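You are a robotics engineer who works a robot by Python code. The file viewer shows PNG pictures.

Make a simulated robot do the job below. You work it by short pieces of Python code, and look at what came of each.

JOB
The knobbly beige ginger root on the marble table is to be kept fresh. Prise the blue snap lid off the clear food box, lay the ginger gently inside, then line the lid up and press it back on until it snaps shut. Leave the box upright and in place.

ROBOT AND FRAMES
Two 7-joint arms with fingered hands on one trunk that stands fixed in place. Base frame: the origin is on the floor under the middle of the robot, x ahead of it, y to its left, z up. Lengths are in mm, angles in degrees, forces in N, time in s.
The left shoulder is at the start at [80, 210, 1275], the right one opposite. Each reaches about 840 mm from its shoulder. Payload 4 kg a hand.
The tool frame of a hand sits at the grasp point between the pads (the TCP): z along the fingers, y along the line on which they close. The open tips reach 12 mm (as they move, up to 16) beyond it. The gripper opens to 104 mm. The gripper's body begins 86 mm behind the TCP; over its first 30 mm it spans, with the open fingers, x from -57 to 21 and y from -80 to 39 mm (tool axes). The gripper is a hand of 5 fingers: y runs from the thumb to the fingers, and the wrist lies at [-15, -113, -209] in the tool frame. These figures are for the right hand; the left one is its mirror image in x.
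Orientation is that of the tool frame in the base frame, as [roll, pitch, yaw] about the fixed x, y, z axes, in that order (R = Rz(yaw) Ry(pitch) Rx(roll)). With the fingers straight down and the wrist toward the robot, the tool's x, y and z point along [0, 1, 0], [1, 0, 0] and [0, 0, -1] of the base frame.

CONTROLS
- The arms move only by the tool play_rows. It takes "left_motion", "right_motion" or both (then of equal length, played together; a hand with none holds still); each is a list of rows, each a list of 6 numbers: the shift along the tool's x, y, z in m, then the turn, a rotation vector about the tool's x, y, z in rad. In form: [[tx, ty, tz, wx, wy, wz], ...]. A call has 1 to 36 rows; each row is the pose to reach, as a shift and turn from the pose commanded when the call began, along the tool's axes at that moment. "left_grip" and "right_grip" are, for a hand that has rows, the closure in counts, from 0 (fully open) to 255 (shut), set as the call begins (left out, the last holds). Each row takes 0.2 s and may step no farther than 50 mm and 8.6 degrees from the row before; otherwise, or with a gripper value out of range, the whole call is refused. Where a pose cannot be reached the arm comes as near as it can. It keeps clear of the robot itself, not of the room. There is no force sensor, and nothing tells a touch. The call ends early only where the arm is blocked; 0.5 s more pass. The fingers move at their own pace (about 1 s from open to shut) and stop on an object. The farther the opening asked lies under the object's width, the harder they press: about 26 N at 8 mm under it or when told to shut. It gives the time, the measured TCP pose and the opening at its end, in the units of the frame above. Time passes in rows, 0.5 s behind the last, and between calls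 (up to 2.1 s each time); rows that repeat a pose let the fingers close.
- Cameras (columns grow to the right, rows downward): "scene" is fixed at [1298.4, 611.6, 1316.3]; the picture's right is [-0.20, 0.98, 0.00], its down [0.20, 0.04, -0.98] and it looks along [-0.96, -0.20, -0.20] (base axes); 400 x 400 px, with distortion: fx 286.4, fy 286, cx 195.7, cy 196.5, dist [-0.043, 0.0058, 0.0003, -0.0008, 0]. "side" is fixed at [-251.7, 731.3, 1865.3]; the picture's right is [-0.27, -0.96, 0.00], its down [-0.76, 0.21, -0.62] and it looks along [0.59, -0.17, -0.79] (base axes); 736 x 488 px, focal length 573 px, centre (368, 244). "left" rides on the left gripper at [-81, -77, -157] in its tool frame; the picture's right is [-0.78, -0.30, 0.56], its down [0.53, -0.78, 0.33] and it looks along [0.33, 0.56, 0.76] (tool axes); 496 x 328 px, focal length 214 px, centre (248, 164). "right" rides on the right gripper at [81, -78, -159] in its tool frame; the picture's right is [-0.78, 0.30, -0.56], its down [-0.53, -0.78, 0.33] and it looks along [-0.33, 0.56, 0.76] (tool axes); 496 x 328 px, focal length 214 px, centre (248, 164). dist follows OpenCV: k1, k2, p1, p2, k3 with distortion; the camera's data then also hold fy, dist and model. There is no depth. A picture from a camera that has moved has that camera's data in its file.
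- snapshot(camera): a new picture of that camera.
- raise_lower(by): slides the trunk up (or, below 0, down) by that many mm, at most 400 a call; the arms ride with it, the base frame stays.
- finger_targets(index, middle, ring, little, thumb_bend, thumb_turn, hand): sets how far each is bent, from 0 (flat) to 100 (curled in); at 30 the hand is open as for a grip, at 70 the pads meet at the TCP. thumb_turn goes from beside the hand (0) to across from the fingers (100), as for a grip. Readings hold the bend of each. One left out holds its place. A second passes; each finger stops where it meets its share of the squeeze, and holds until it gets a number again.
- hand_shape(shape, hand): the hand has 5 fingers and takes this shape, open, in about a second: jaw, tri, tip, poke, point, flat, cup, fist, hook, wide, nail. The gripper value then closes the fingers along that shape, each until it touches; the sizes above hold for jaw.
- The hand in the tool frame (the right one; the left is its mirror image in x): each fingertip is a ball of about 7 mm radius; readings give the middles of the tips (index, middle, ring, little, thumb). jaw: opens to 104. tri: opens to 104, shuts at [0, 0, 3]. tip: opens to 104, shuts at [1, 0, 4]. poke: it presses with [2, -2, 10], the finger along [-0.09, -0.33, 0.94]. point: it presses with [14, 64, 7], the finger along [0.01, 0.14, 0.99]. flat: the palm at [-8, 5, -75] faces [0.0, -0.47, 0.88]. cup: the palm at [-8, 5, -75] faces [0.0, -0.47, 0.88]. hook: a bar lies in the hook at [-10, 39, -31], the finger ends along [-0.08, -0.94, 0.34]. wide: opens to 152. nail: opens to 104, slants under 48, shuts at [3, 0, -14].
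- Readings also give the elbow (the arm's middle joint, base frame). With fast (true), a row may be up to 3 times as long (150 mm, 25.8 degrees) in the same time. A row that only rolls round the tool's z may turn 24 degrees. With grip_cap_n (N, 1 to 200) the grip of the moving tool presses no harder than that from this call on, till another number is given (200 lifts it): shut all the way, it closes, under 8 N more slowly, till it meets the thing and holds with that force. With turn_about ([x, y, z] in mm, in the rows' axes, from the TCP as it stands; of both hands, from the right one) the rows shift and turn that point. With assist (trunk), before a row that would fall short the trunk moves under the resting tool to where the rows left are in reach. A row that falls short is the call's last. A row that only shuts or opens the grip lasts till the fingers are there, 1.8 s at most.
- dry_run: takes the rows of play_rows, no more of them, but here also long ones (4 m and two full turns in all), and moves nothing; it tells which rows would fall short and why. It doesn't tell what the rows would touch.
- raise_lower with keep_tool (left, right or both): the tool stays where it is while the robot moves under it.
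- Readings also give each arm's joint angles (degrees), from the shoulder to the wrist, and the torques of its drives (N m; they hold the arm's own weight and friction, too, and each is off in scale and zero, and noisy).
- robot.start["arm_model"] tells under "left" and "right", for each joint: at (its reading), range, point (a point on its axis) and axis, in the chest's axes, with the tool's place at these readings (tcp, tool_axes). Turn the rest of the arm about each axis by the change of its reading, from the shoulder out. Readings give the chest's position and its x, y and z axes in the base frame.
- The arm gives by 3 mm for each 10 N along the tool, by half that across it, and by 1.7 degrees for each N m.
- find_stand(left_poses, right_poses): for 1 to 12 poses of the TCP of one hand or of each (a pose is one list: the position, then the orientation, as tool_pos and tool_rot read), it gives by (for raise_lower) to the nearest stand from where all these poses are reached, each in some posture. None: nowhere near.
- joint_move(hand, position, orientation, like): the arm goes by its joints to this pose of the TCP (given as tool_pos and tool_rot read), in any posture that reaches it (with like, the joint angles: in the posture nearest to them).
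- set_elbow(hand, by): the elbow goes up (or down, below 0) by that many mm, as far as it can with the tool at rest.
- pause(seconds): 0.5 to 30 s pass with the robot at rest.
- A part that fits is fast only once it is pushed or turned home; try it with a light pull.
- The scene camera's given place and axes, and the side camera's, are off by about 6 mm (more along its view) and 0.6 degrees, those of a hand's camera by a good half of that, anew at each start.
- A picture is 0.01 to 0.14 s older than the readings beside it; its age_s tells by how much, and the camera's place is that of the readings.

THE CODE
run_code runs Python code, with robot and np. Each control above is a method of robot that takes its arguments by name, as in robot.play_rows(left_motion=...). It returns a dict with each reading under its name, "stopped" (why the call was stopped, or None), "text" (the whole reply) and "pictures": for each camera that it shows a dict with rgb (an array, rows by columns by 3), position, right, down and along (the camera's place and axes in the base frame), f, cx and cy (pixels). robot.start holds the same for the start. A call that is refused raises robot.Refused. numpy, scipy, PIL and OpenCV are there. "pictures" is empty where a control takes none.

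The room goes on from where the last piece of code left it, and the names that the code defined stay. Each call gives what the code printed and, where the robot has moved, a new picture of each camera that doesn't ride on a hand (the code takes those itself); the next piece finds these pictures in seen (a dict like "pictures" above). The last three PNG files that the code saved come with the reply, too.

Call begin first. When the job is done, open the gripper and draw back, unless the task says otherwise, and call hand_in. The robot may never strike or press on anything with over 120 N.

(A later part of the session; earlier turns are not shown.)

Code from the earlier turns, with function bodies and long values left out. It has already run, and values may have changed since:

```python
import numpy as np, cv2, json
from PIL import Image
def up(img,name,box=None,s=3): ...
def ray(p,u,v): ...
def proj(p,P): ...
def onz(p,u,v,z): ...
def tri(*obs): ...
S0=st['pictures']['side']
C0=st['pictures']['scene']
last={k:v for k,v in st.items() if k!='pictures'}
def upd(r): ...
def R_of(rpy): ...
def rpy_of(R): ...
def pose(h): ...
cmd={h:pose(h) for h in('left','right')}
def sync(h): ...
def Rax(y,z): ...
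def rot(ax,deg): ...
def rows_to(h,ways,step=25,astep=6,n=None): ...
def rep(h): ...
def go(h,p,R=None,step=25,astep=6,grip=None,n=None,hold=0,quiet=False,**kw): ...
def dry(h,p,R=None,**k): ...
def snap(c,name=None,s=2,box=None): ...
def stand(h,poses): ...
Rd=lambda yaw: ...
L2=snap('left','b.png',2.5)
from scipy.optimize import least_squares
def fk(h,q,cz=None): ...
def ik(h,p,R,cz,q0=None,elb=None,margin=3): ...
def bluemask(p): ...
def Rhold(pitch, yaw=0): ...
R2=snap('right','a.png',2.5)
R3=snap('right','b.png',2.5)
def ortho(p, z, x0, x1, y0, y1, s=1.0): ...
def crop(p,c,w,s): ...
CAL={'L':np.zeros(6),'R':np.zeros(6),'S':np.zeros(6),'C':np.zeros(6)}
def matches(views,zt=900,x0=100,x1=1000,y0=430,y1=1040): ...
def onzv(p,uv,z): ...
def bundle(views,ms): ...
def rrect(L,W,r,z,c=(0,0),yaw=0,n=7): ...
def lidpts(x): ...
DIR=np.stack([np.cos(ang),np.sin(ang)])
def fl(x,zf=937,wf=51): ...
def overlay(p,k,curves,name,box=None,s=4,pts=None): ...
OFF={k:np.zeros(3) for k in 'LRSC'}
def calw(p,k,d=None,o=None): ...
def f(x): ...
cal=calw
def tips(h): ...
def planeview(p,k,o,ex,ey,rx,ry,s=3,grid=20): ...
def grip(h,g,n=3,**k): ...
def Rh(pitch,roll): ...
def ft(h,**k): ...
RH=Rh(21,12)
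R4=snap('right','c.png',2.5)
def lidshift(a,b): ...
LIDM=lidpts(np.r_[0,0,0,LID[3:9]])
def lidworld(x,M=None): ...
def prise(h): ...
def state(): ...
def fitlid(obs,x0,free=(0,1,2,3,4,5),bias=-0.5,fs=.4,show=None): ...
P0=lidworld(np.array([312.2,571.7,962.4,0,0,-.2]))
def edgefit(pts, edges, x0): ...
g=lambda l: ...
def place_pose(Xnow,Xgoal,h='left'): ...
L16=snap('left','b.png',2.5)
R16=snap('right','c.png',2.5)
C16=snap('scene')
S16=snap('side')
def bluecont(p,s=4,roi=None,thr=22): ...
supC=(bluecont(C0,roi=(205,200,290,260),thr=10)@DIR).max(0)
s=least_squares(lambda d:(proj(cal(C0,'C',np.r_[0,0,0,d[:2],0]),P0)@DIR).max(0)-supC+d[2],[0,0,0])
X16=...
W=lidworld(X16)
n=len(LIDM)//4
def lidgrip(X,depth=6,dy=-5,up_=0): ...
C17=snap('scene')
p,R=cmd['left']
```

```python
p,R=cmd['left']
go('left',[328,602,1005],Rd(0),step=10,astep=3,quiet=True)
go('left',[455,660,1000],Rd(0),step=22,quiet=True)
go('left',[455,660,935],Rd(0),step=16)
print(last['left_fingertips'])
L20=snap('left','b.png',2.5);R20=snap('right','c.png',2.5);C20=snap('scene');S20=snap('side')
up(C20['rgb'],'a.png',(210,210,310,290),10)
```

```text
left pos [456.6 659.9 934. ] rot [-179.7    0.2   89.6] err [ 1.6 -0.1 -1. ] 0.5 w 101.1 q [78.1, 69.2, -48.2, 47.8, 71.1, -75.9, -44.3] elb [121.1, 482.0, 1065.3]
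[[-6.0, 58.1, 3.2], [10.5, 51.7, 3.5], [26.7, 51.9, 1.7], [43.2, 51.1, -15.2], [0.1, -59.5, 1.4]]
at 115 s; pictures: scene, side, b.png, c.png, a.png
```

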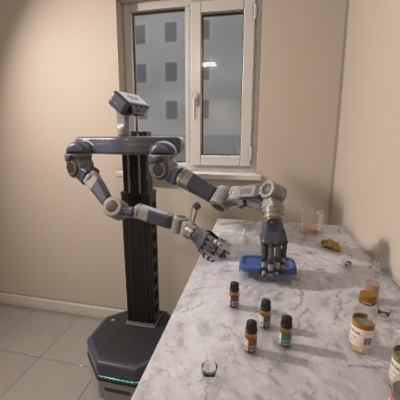

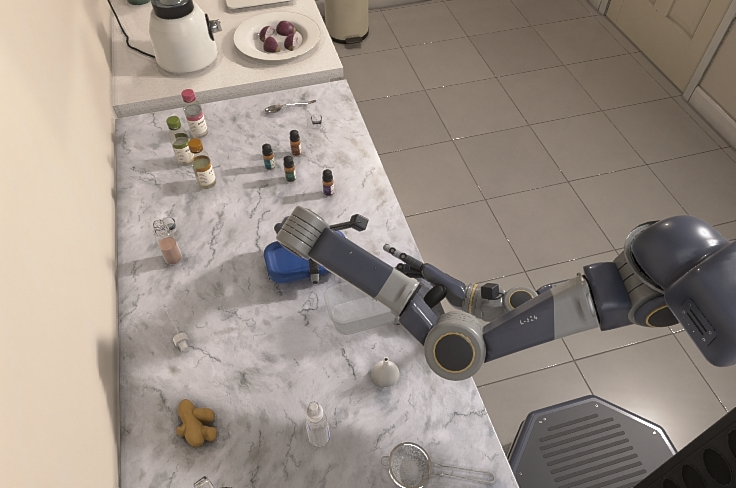

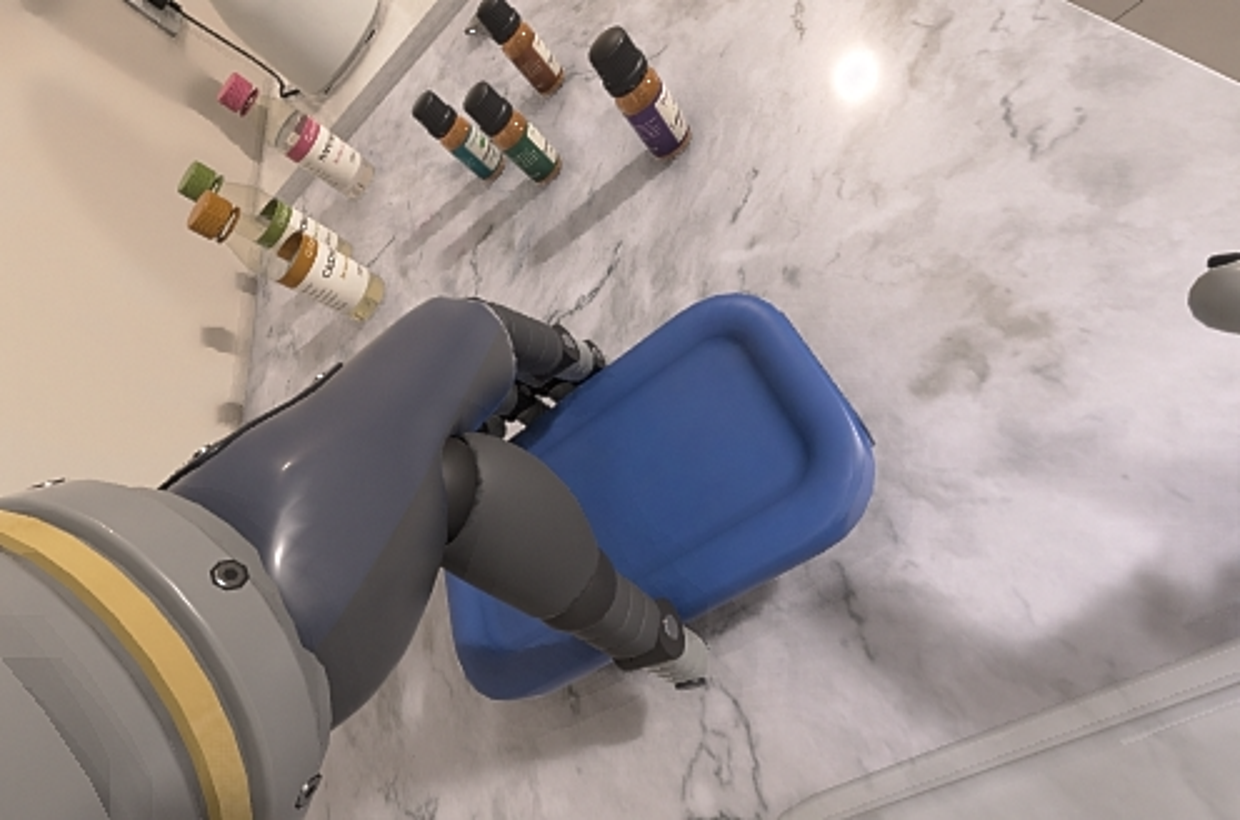

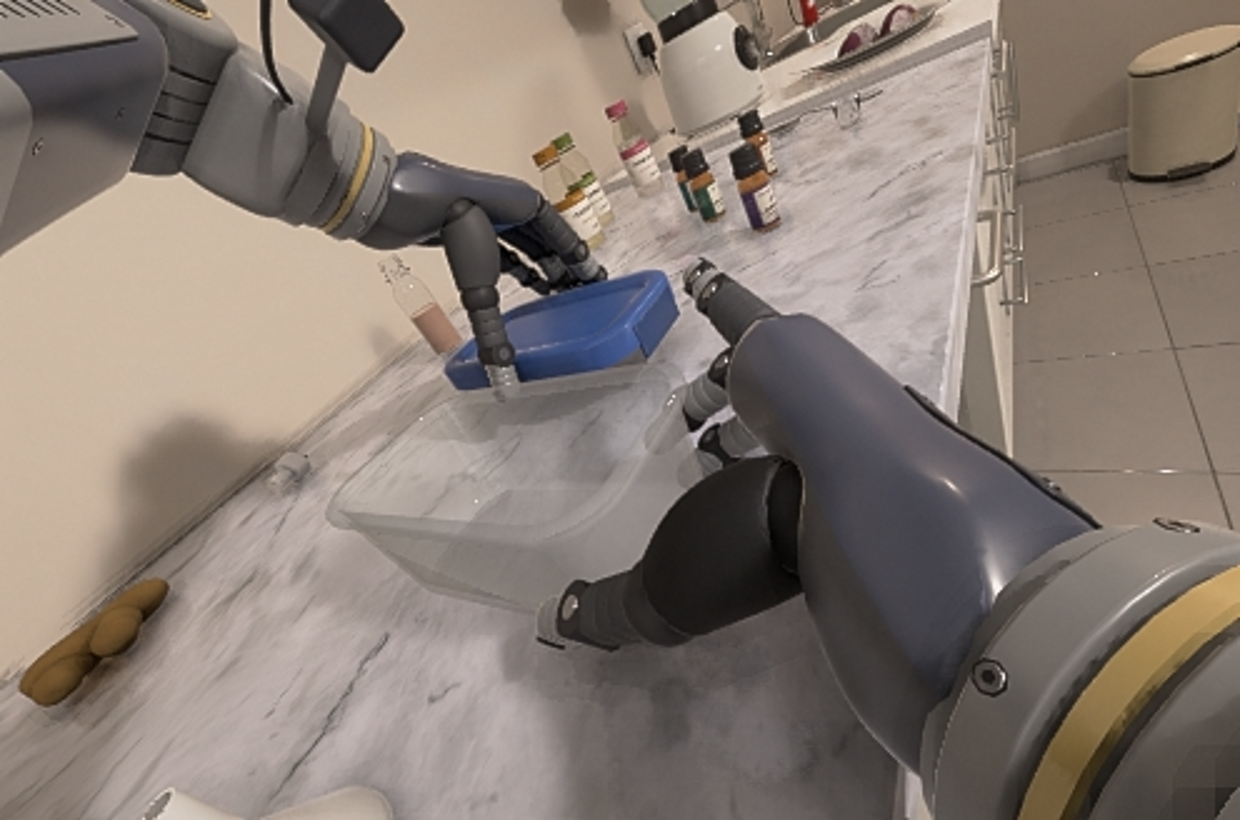

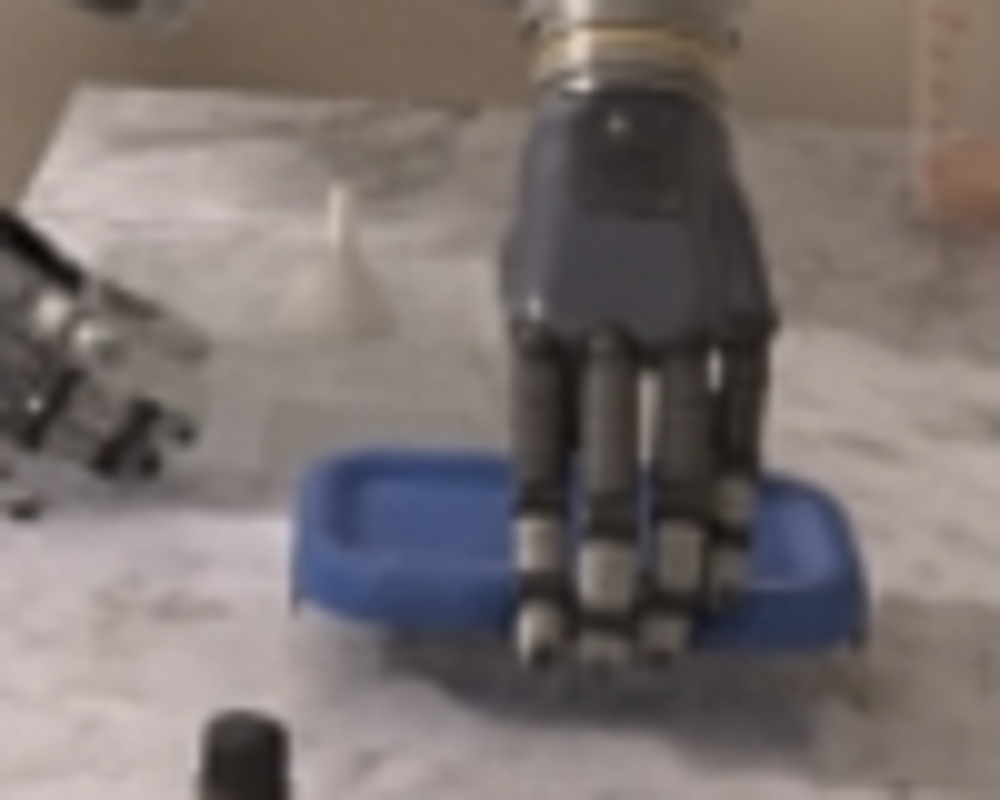

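```python
ref=L20
def lidsup(p): return (bluecont(p,roi=(180,100,380,328))@DIR).max(0)
s0=lidsup(ref)
for z in (921,918,916,914,912,910):
    go('left',[455,660,z],Rd(0),step=7,quiet=True)
    p=snap('left');d=lidsup(p)-s0
    e=pose('left')[0]-cmd['left'][0]
    print(z,e,last['left_joint torques'],'shift',np.round(d[[0,9,18,54,63]],1),last['left_width'])
    if np.abs(d[[0,9,18,54,63]]).max()>1.1 or e[2]>2.2: break
up(p['rgb'],'b.png',None,2.5);snap('right','c.png',6,(150,80,300,180))
up(snap('scene')['rgb'],'a.png',(220,220,310,290),10)
```

```text
921 [ 0.8 -0.8 -1.8] [0.61, 15.62, 3.77, 4.43, 0.66, 0.8, -0.06] shift [ 0.   0.5  0.  -0.2  0. ] 100.5
918 [ 0.4 -0.6 -1.5] [0.51, 15.42, 3.42, 4.34, 0.71, 0.83, -0.15] shift [ 0.   0.4  0.  -0.2  0.2] 100.6
916 [ 0.3 -1.5 -0.3] [0.14, 15.25, 3.4, 4.17, 0.68, 0.76, -0.13] shift [ 0.  -0.2  0.   0.5  0.4] 100.6
914 [ 0.4 -1.6  1.2] [0.05, 13.62, 3.09, 4.03, 0.5, 0.61, -0.15] shift [ 0.  -0.2  0.2  0.8  0.4] 100.8
912 [1.2 0.4 1.6] [-0.39, 12.62, 2.23, 2.99, 0.38, 0.49, -0.2] shift [ 0.  -0.2  0.8  0.8  0.4] 100.9
910 [1.3 0.4 3.2] [-0.45, 10.97, 1.83, 2.61, 0.17, 0.39, -0.24] shift [-0.2 -0.2  0.8  1.   0.4] 100.9
at 118 s; pictures: scene, side, b.png, c.png, a.png
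```

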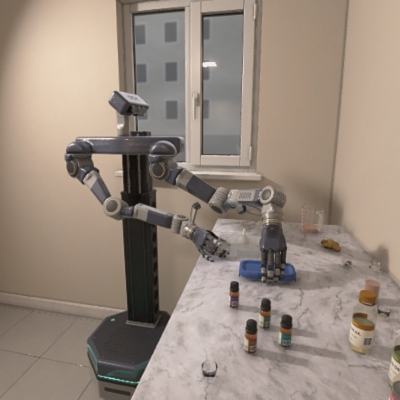

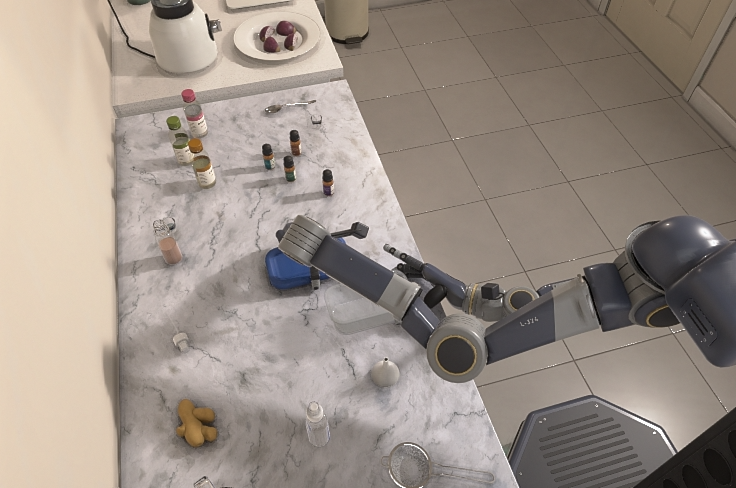

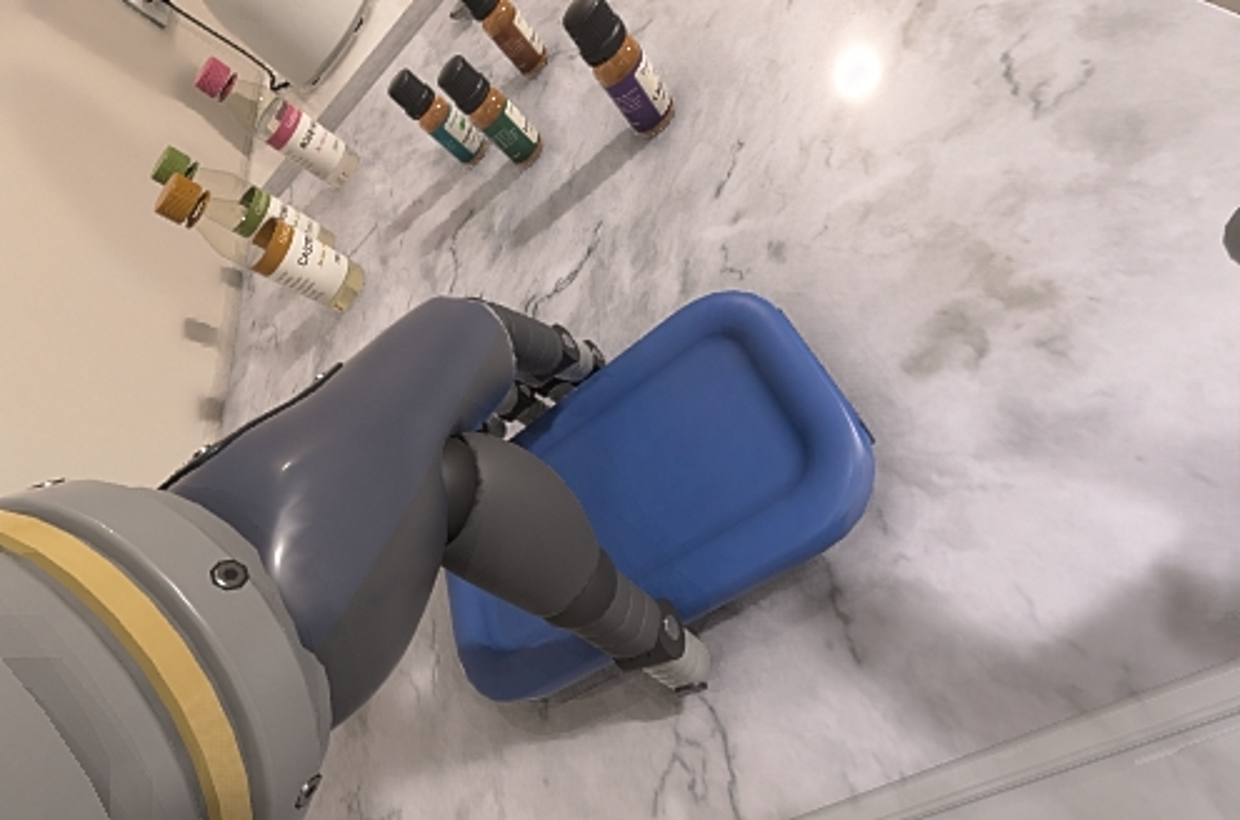

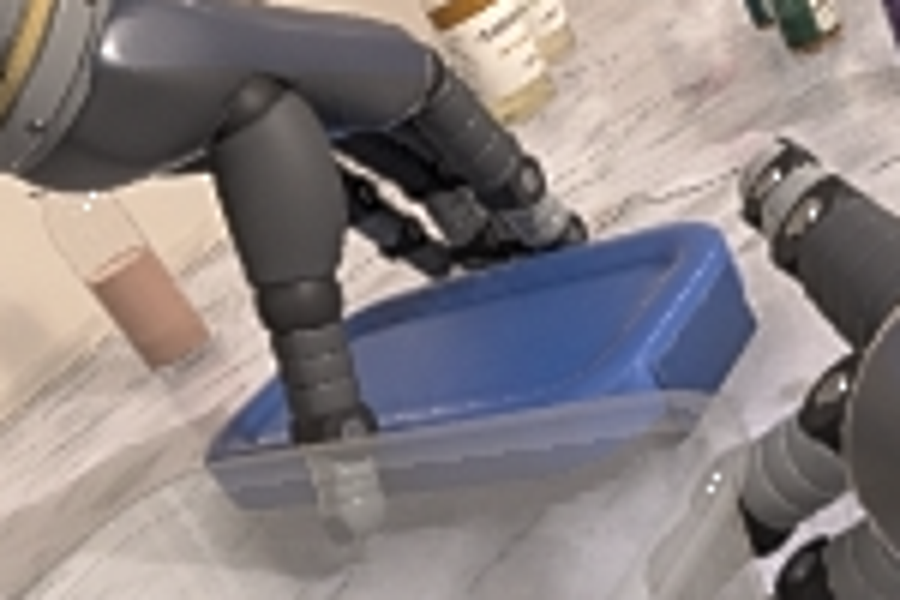

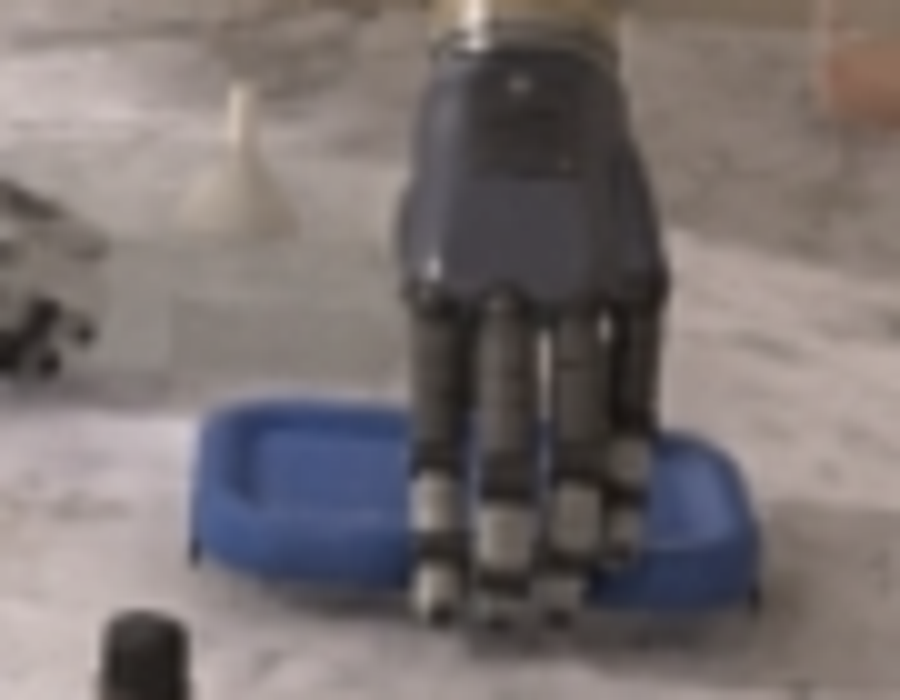

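```python
go('left',[455,660,915],Rd(0),n=2)
grip('left',45,n=5)
go('left',[455,660,990],Rd(0),step=15)
L21=snap('left','a.png',2.5);S21=snap('side');R21=snap('right')
go('left',[358,620,1100],Rd(0))
L22=snap('left','b.png',2.5);R22=snap('right','c.png',2.5)
```

```text
left pos [456.4 660.4 914. ] rot [-179.9    0.2   89.6] err [ 1.4  0.4 -1. ] 0.5 w 100.9 q [77.8, 67.3, -48.0, 46.9, 70.3, -74.2, -45.8] elb [126.5, 479.9, 1057.1]
left pos [455.9 660.2 914.5] rot [-179.8    0.2   89.6] err [ 0.9  0.2 -0.5] 0.5 w 125.2 q [77.8, 67.3, -48.1, 46.9, 70.2, -74.2, -45.8] elb [126.5, 479.9, 1057.1]
[24.0, 24.0, 23.0, 17.0, 0.0, 100.0] [[-6.4, 68.7, -4.7], [11.1, 70.0, -3.5], [26.8, 70.6, -6.1], [42.7, 67.5, -26.0], [0.4, -69.8, -4.9]]
left pos [455.6 658.3 989.6] rot [-179.8    0.2   89.6] err [ 0.6 -1.7 -0.4] 0.5 w 125.2 q [77.8, 74.9, -46.8, 48.2, 72.5, -80.8, -41.0] elb [125.3, 490.2, 1094.4]
left pos [ 360.   619.2 1101.6] rot [-179.9    0.    89.7] err [ 2.  -0.8  1.6] 0.3 w 125.2 q [91.5, 79.4, -41.0, 69.4, 78.8, -98.2, -30.1] elb [58.6, 501.5, 1113.8]
at 124 s; pictures: scene, side, a.png, b.png, c.png
```

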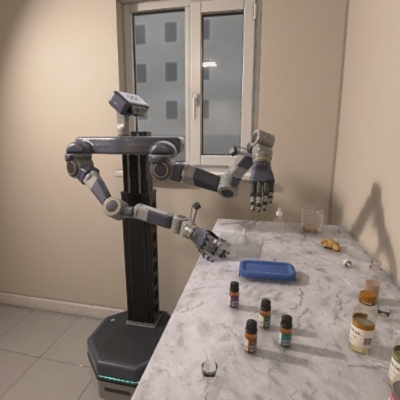

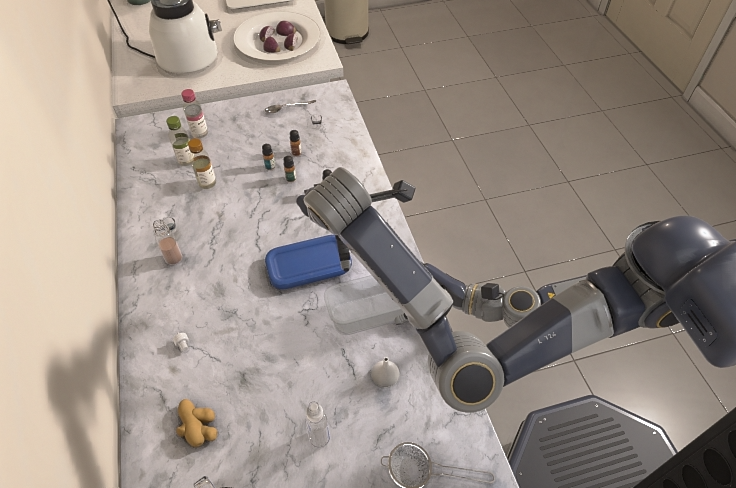

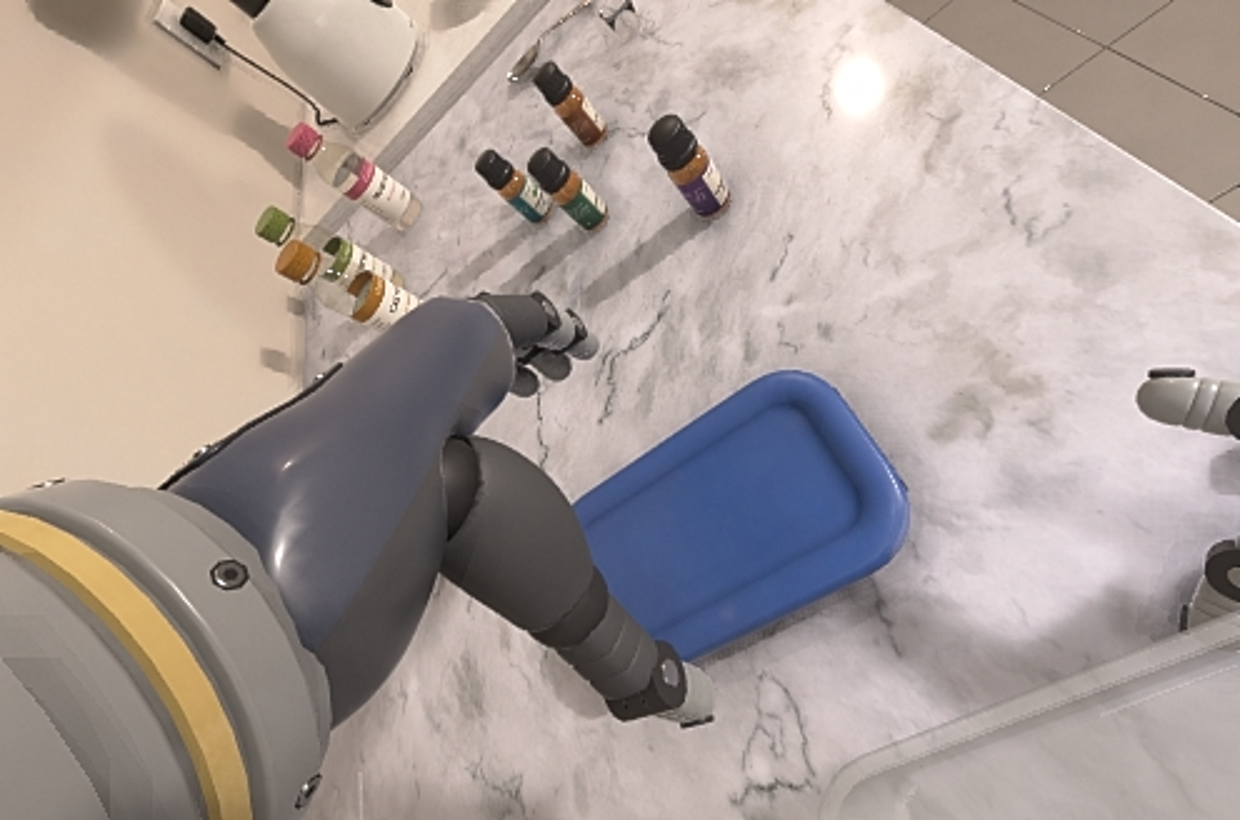

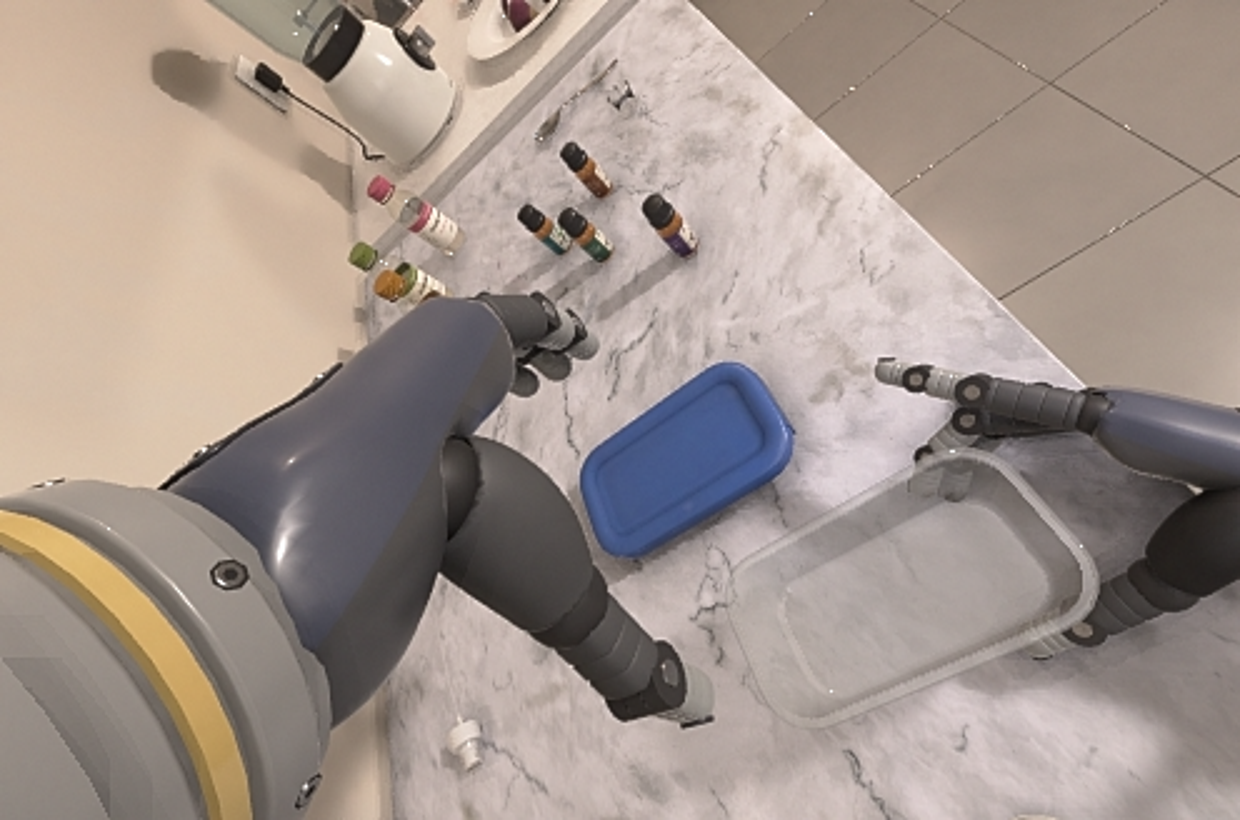

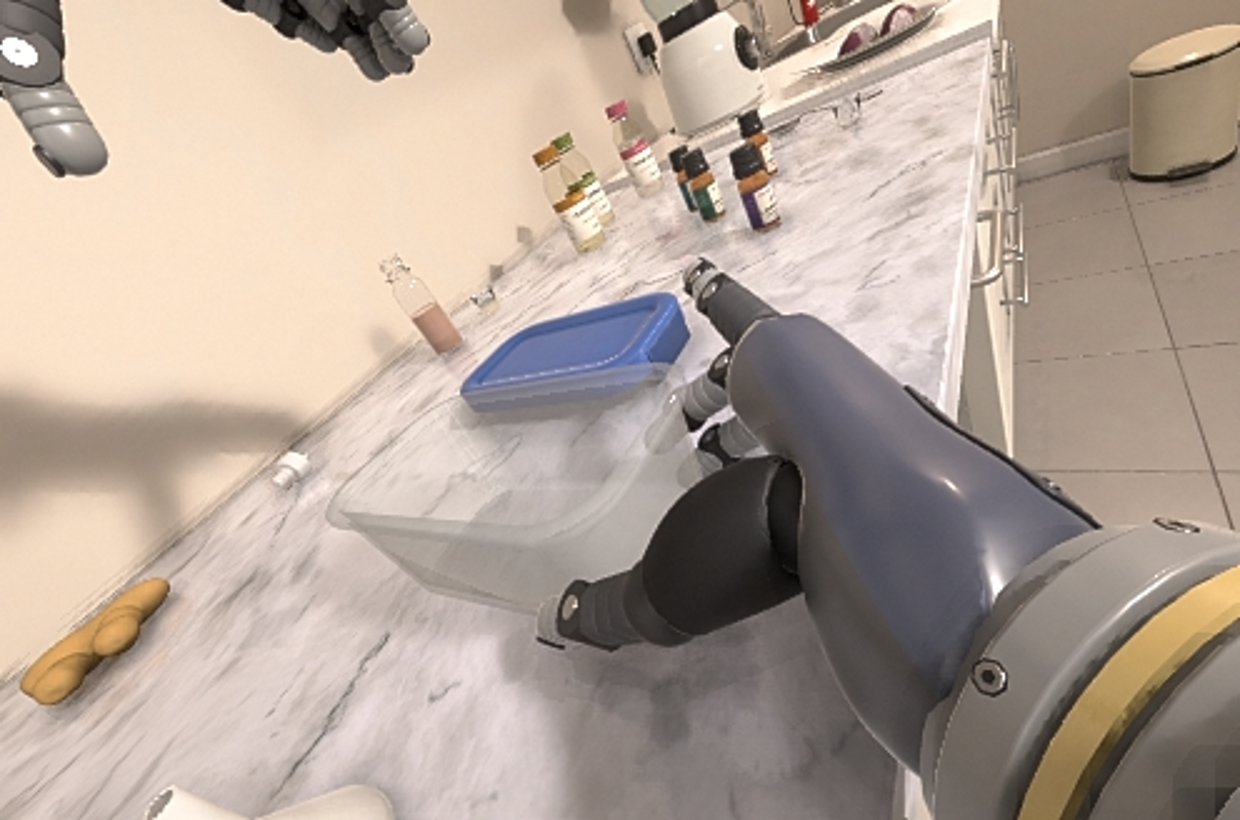

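```python
ft('right',middle=30,ring=30,thumb_bend=28)
ft('right',middle=30,ring=30,thumb_bend=28)
go('right',[313,500,931],RH,step=8,quiet=True)
go('right',[313,450,950],RH,step=15)
L23=snap('left','b.png',2.5);R23=snap('right','c.png',2.5)
a=planeview(S0,'S',np.array([175,915,912.]),[0,-1,0],[-1,0,0],(-80,80),(-80,80),4,10)
b=planeview(L2,'L',np.array([175,915,912.]),[0,-1,0],[-1,0,0],(-80,80),(-80,80),4,10)
Image.fromarray(np.hstack([a,b])).save('a.png')
```

```text
[0.0, 30.0, 31.0, 12.0, 33.0, 98.0] [[12.3, 99.9, -27.4], [-13.0, 58.2, 5.7], [-30.3, 58.7, 0.8], [-53.4, 69.0, -30.6], [2.6, -48.6, 3.2]] 136.3 None
[0.0, 30.0, 30.0, 13.0, 24.0, 97.0] [[12.3, 99.9, -27.4], [-11.6, 59.7, 4.0], [-28.0, 60.2, 0.0], [-53.4, 69.0, -30.6], [0.2, -61.4, 0.5]] 147.6 None
right pos [312.2 449.1 950. ] rot [151.8 -65.7 120.5] err [-0.8 -0.9  0. ] 0.3 w 147.5 q [-58.4, 41.0, -31.7, 58.7, -45.3, -34.9, 134.7] elb [184.6, -59.3, 946.8]
at 129 s; pictures: scene, side, b.png, c.png, a.png
```

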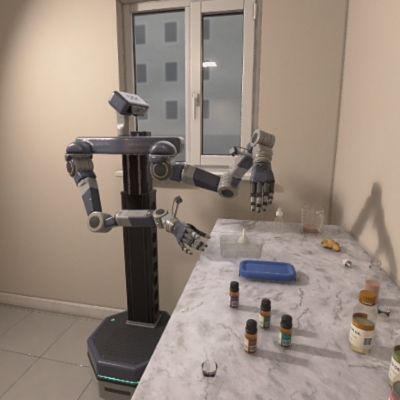

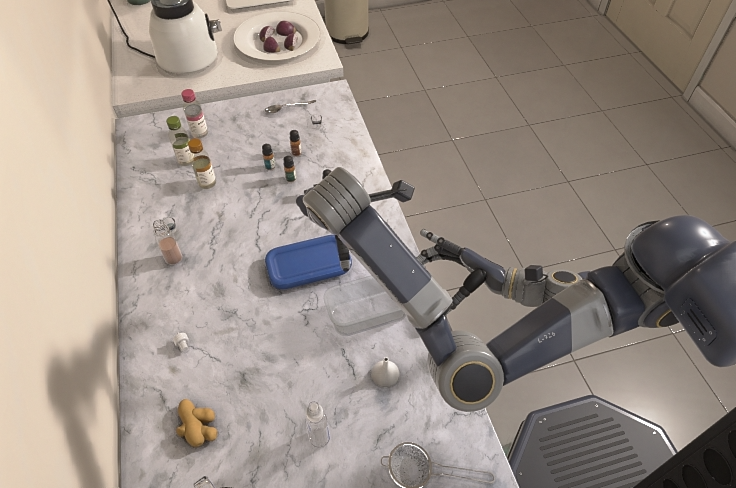

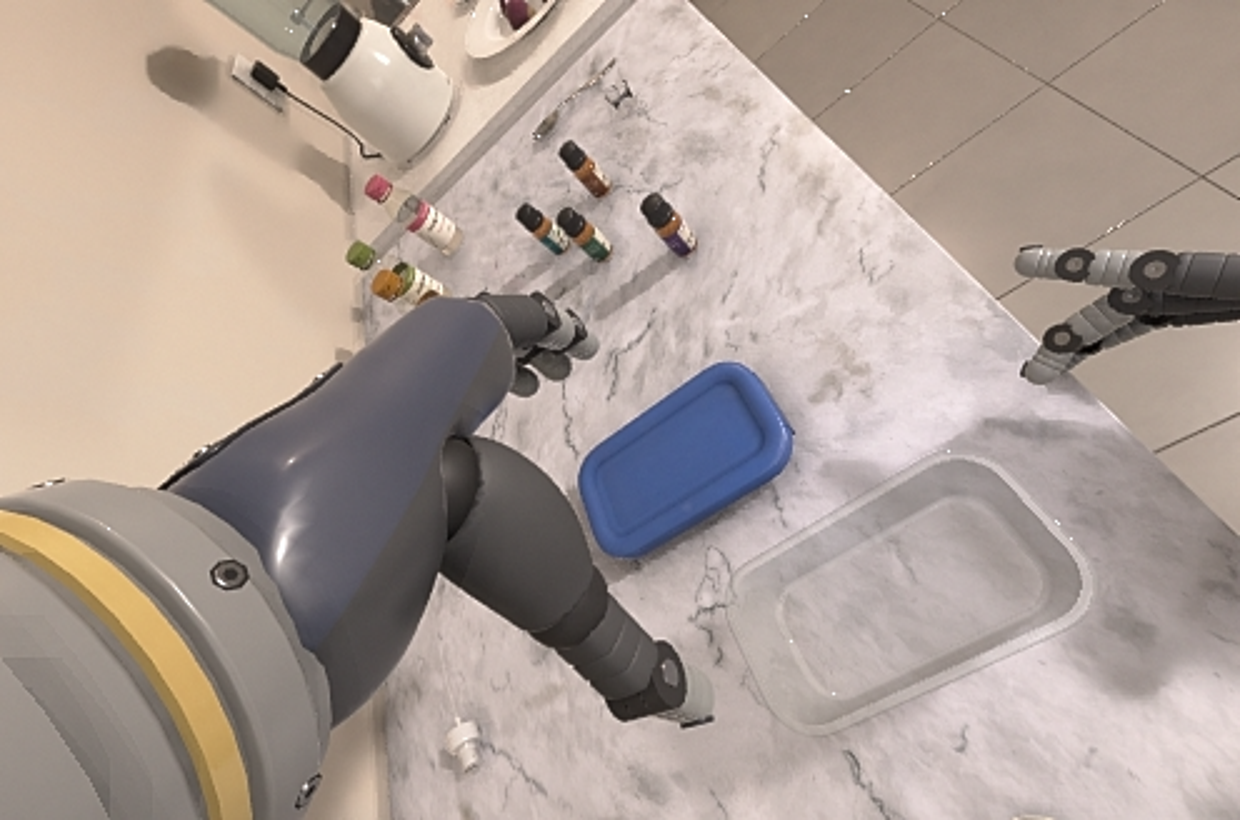

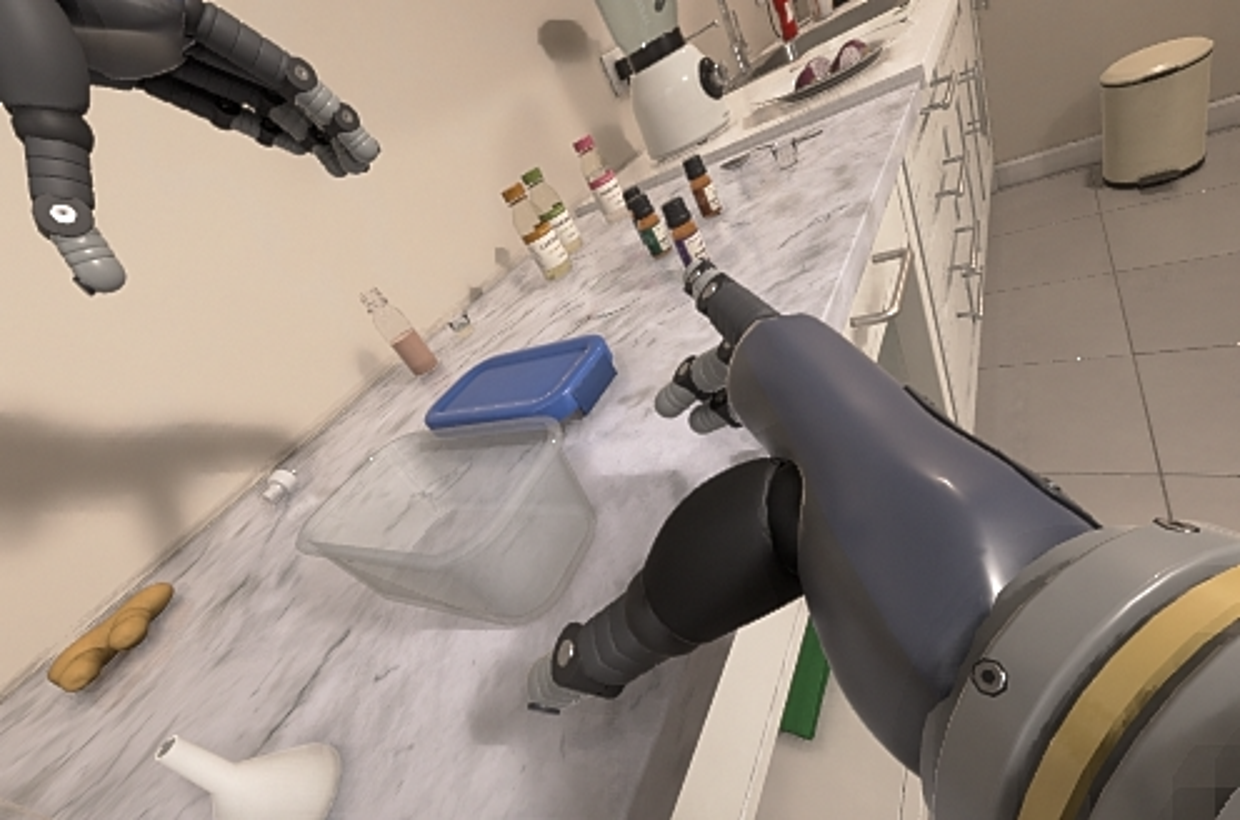

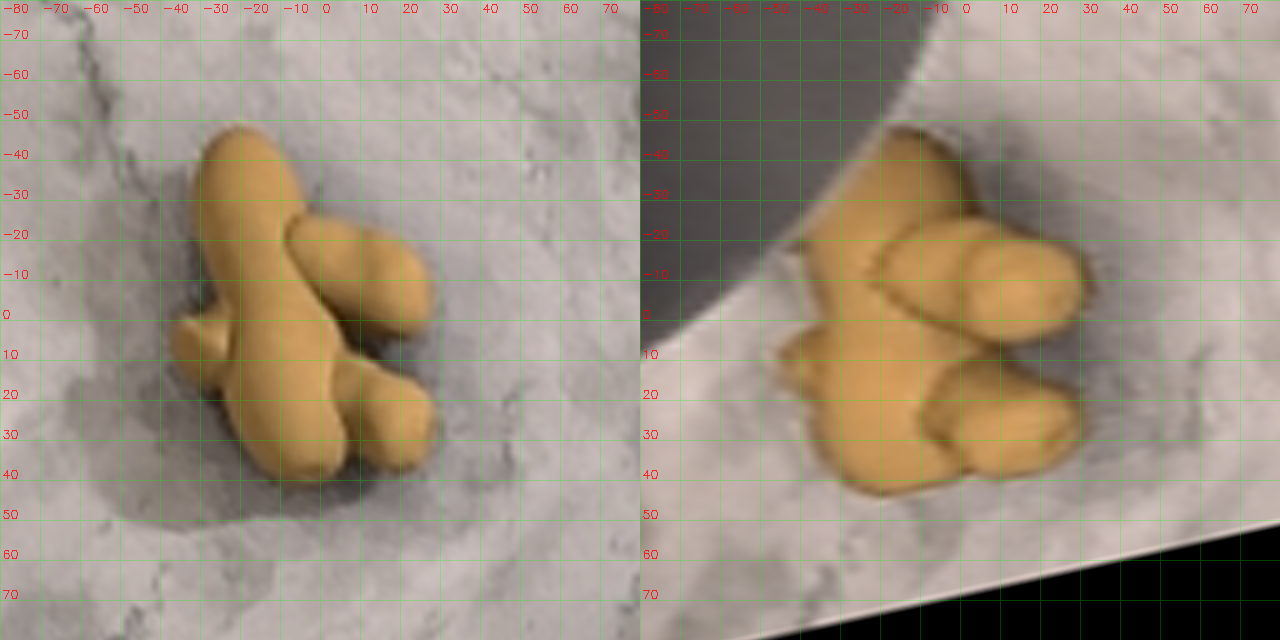

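```python
r=upd(robot.hand_shape(shape='jaw',hand='left'))
Rg1=rot([1,0,0],10)@Rd(75)
dry('left',[190,860,1090],Rg1)
go('left',[190,860,1090],Rg1)
L24=snap('left','a.png',2.5)
Rg2=rot([1,0,0],20)@Rd(100)
go('left',[150,920,1070],Rg2)
L25=snap('left','b.png',2.5)
```

```text
every row is in reach
left fingertips at the last pose, as now bent (base frame): [[213.0, 915.0, 1097.0], [197.0, 919.0, 1097.0], [182.0, 924.0, 1101.0], [165.0, 922.0, 1120.0], [176.0, 804.0, 1078.0]]
left pos [ 192.7  858.9 1090.5] rot [170.3  -2.9 165. ] err [ 2.7 -1.1  0.5] 0.4 w 97.1 q [95.2, 77.5, -29.2, 53.1, 27.1, -77.1, 4.9] elb [43.7, 499.1, 1100.8]
left pos [ 153.   920.2 1071.3] rot [ 160.4    3.5 -170.7] err [3.  0.2 1.3] 0.2 w 97.1 q [93.9, 75.0, -31.8, 46.4, 8.1, -63.6, 32.6] elb [51.2, 493.2, 1093.1]
at 136 s; pictures: scene, side, a.png, b.png
```

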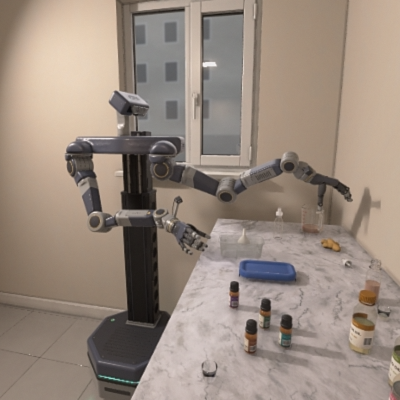

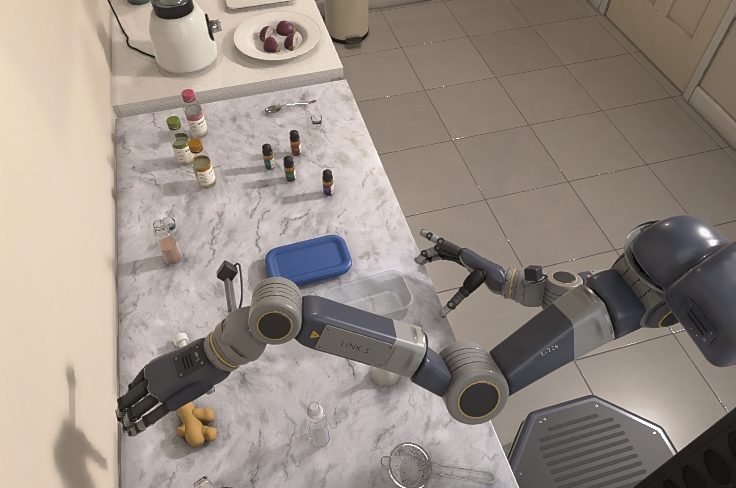

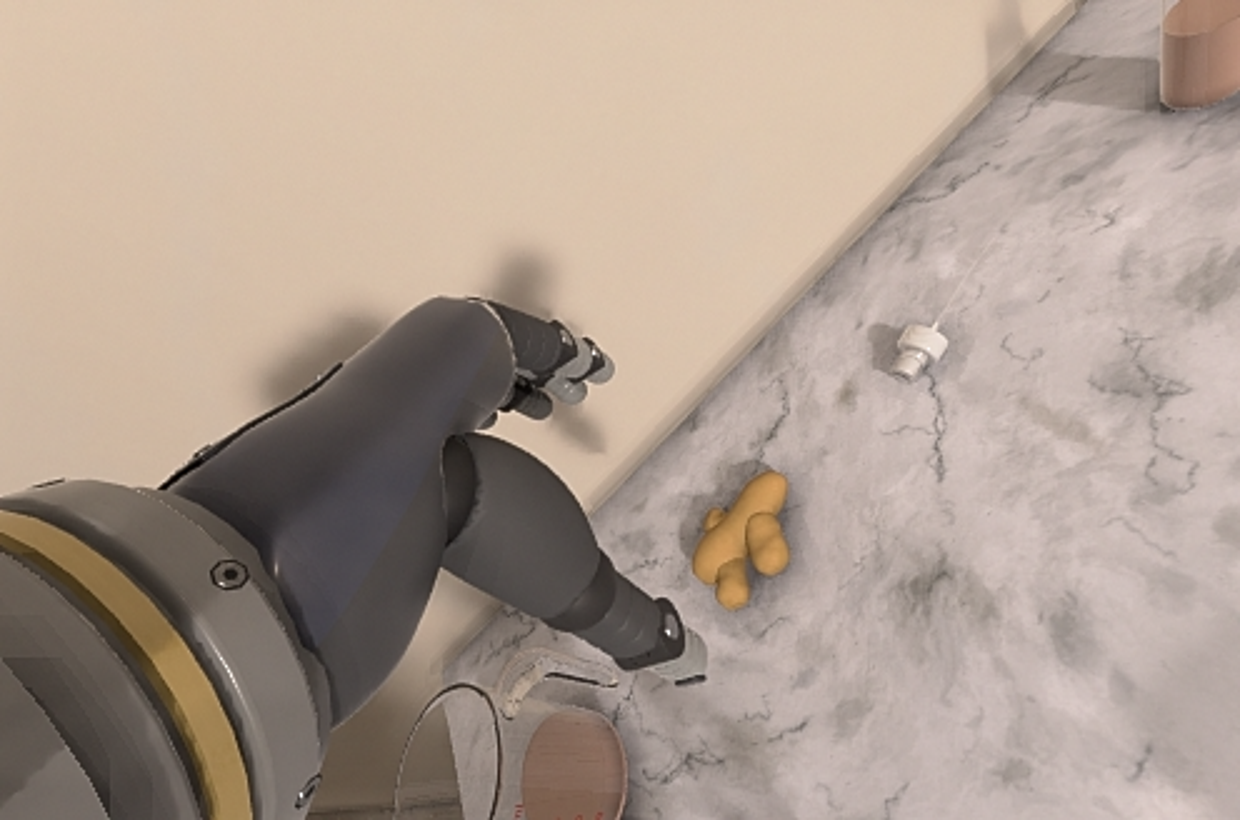

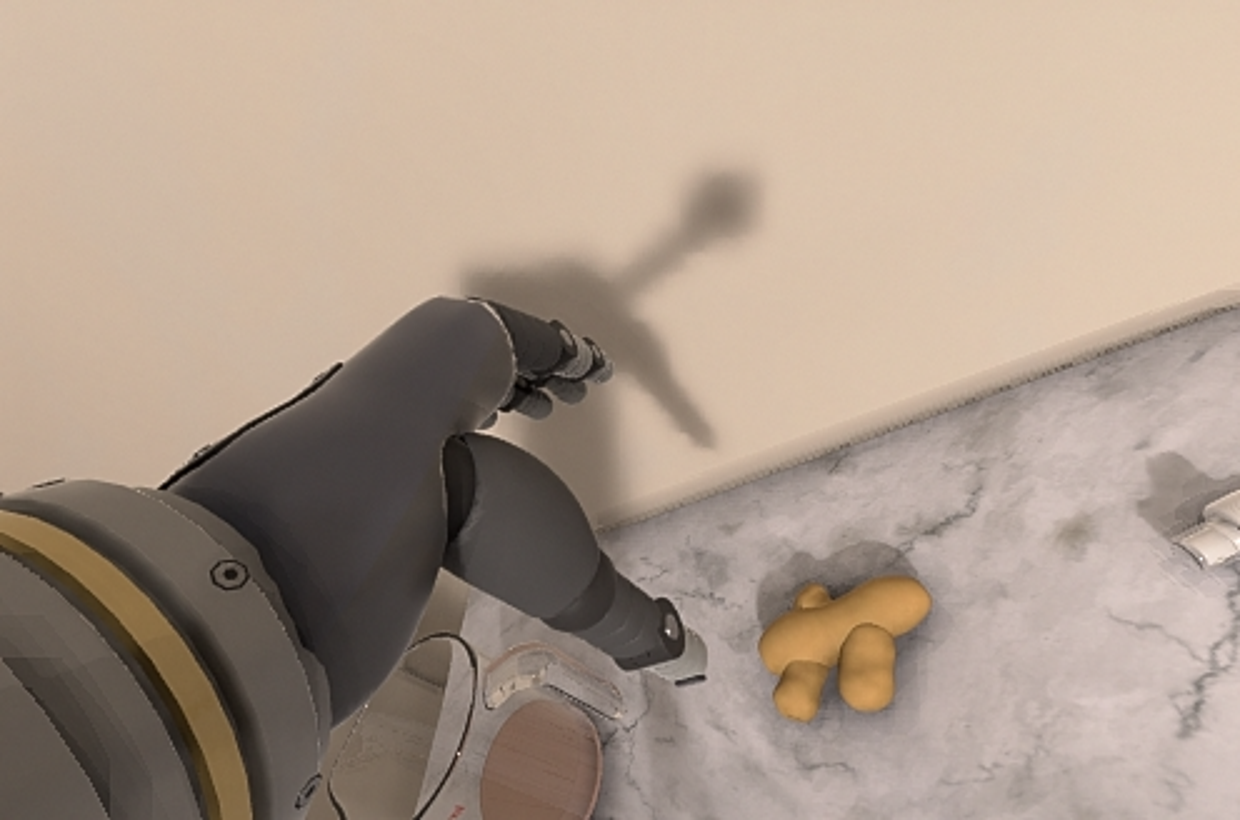

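```python
def gmask(p,s=4):
    a=cv2.resize(p['rgb'].astype(np.float32),None,fx=s,fy=s,interpolation=cv2.INTER_CUBIC)
    return ((a[...,0]-a[...,2])/(a[...,0]+8)>0.40)
def carve(vs,c,half=(60,55),zr=(896,945),tol=1):
    g=np.mgrid[c[0]-half[0]:c[0]+half[0]:1.,c[1]-half[1]:c[1]+half[1]:1.,zr[0]:zr[1]:1.];P=g.reshape(3,-1).T;cnt=np.zeros(len(P))
    for p,k in vs:
        m=cv2.dilate(gmask(p).astype(np.uint8),np.ones((3,3)));uv=np.round((proj(cal(p,k),P)+.5)*4-.5).astype(int)
        ok=(uv[:,0]>=0)&(uv[:,0]<m.shape[1])&(uv[:,1]>=0)&(uv[:,1]<m.shape[0]);v=np.ones(len(P),bool);v[ok]=m[uv[ok,1],uv[ok,0]]>0;cnt+=~v
    return P[cnt<=tol]
vs=[(S0,'S'),(L24,'L'),(L25,'L'),(R3,'R'),(R4,'R'),(R23,'R'),(R2,'R')]
ims=[planeview(p,k,np.array([175,915,915.]),[0,-1,0],[-1,0,0],(-65,55),(-65,60),4,10) for p,k in vs[:3]]
Image.fromarray(np.hstack(ims)).save('a.png')
ims=[planeview(p,k,np.array([175,915,897.]),[1,0,0],[0,0,-1],(-65,65),(-60,20),4,10) for p,k in vs[3:6]]
Image.fromarray(np.hstack(ims)).save('b.png')
g=lambda u,v:((u+.5)/2.5-.5,(v+.5)/2.5-.5)
q24,q25=cal(L24,'L'),cal(L25,'L');qS=cal(S0,'S')
for nm,a,b,c in [('knobA',(770,556),(866,684),(150+236/4,230+742/4)),('knobB',(733,594),(798,699),(150+245/4,230+813/4)),('knobC',(716,521),(814,599),(150+124/4,230+803/4)),('tip',(770,490),(903,603),(150+143/4,230+708/4)),('butt',(713,562),(785,652),(150+183/4,230+835/4))]:
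    print(nm,tri((q24,*g(*a)),(q25,*g(*b)),(qS,c[0]-.5,c[1]-.5)))
print('handle top',tri((q24,*g(522,660)),(q25,*g(515,655))),'handle end',tri((q24,*g(612,680)),(q25,*g(620,712))))
```

```text
knobA (array([181.6, 896.4, 913.5]), [0.4, 0.4, 0.1])
knobB (array([148.3, 894.4, 915.6]), [0.8, 0.6, 1.3])
knobC (array([166.9, 943.1, 913.5]), [0.7, 1.0, 1.5])
tip (array([209. , 933. , 909.2]), [0.3, 1.6, 1.5])
butt (array([146.9, 920.1, 913.9]), [1.8, 2.9, 1.7])
handle top (array([  61.4,  893.3, 1023.9]), [2.7, 2.7]) handle end (array([ 56.1, 894.4, 938.8]), [0.4, 0.4])
at 136 s; pictures: a.png, b.png
```

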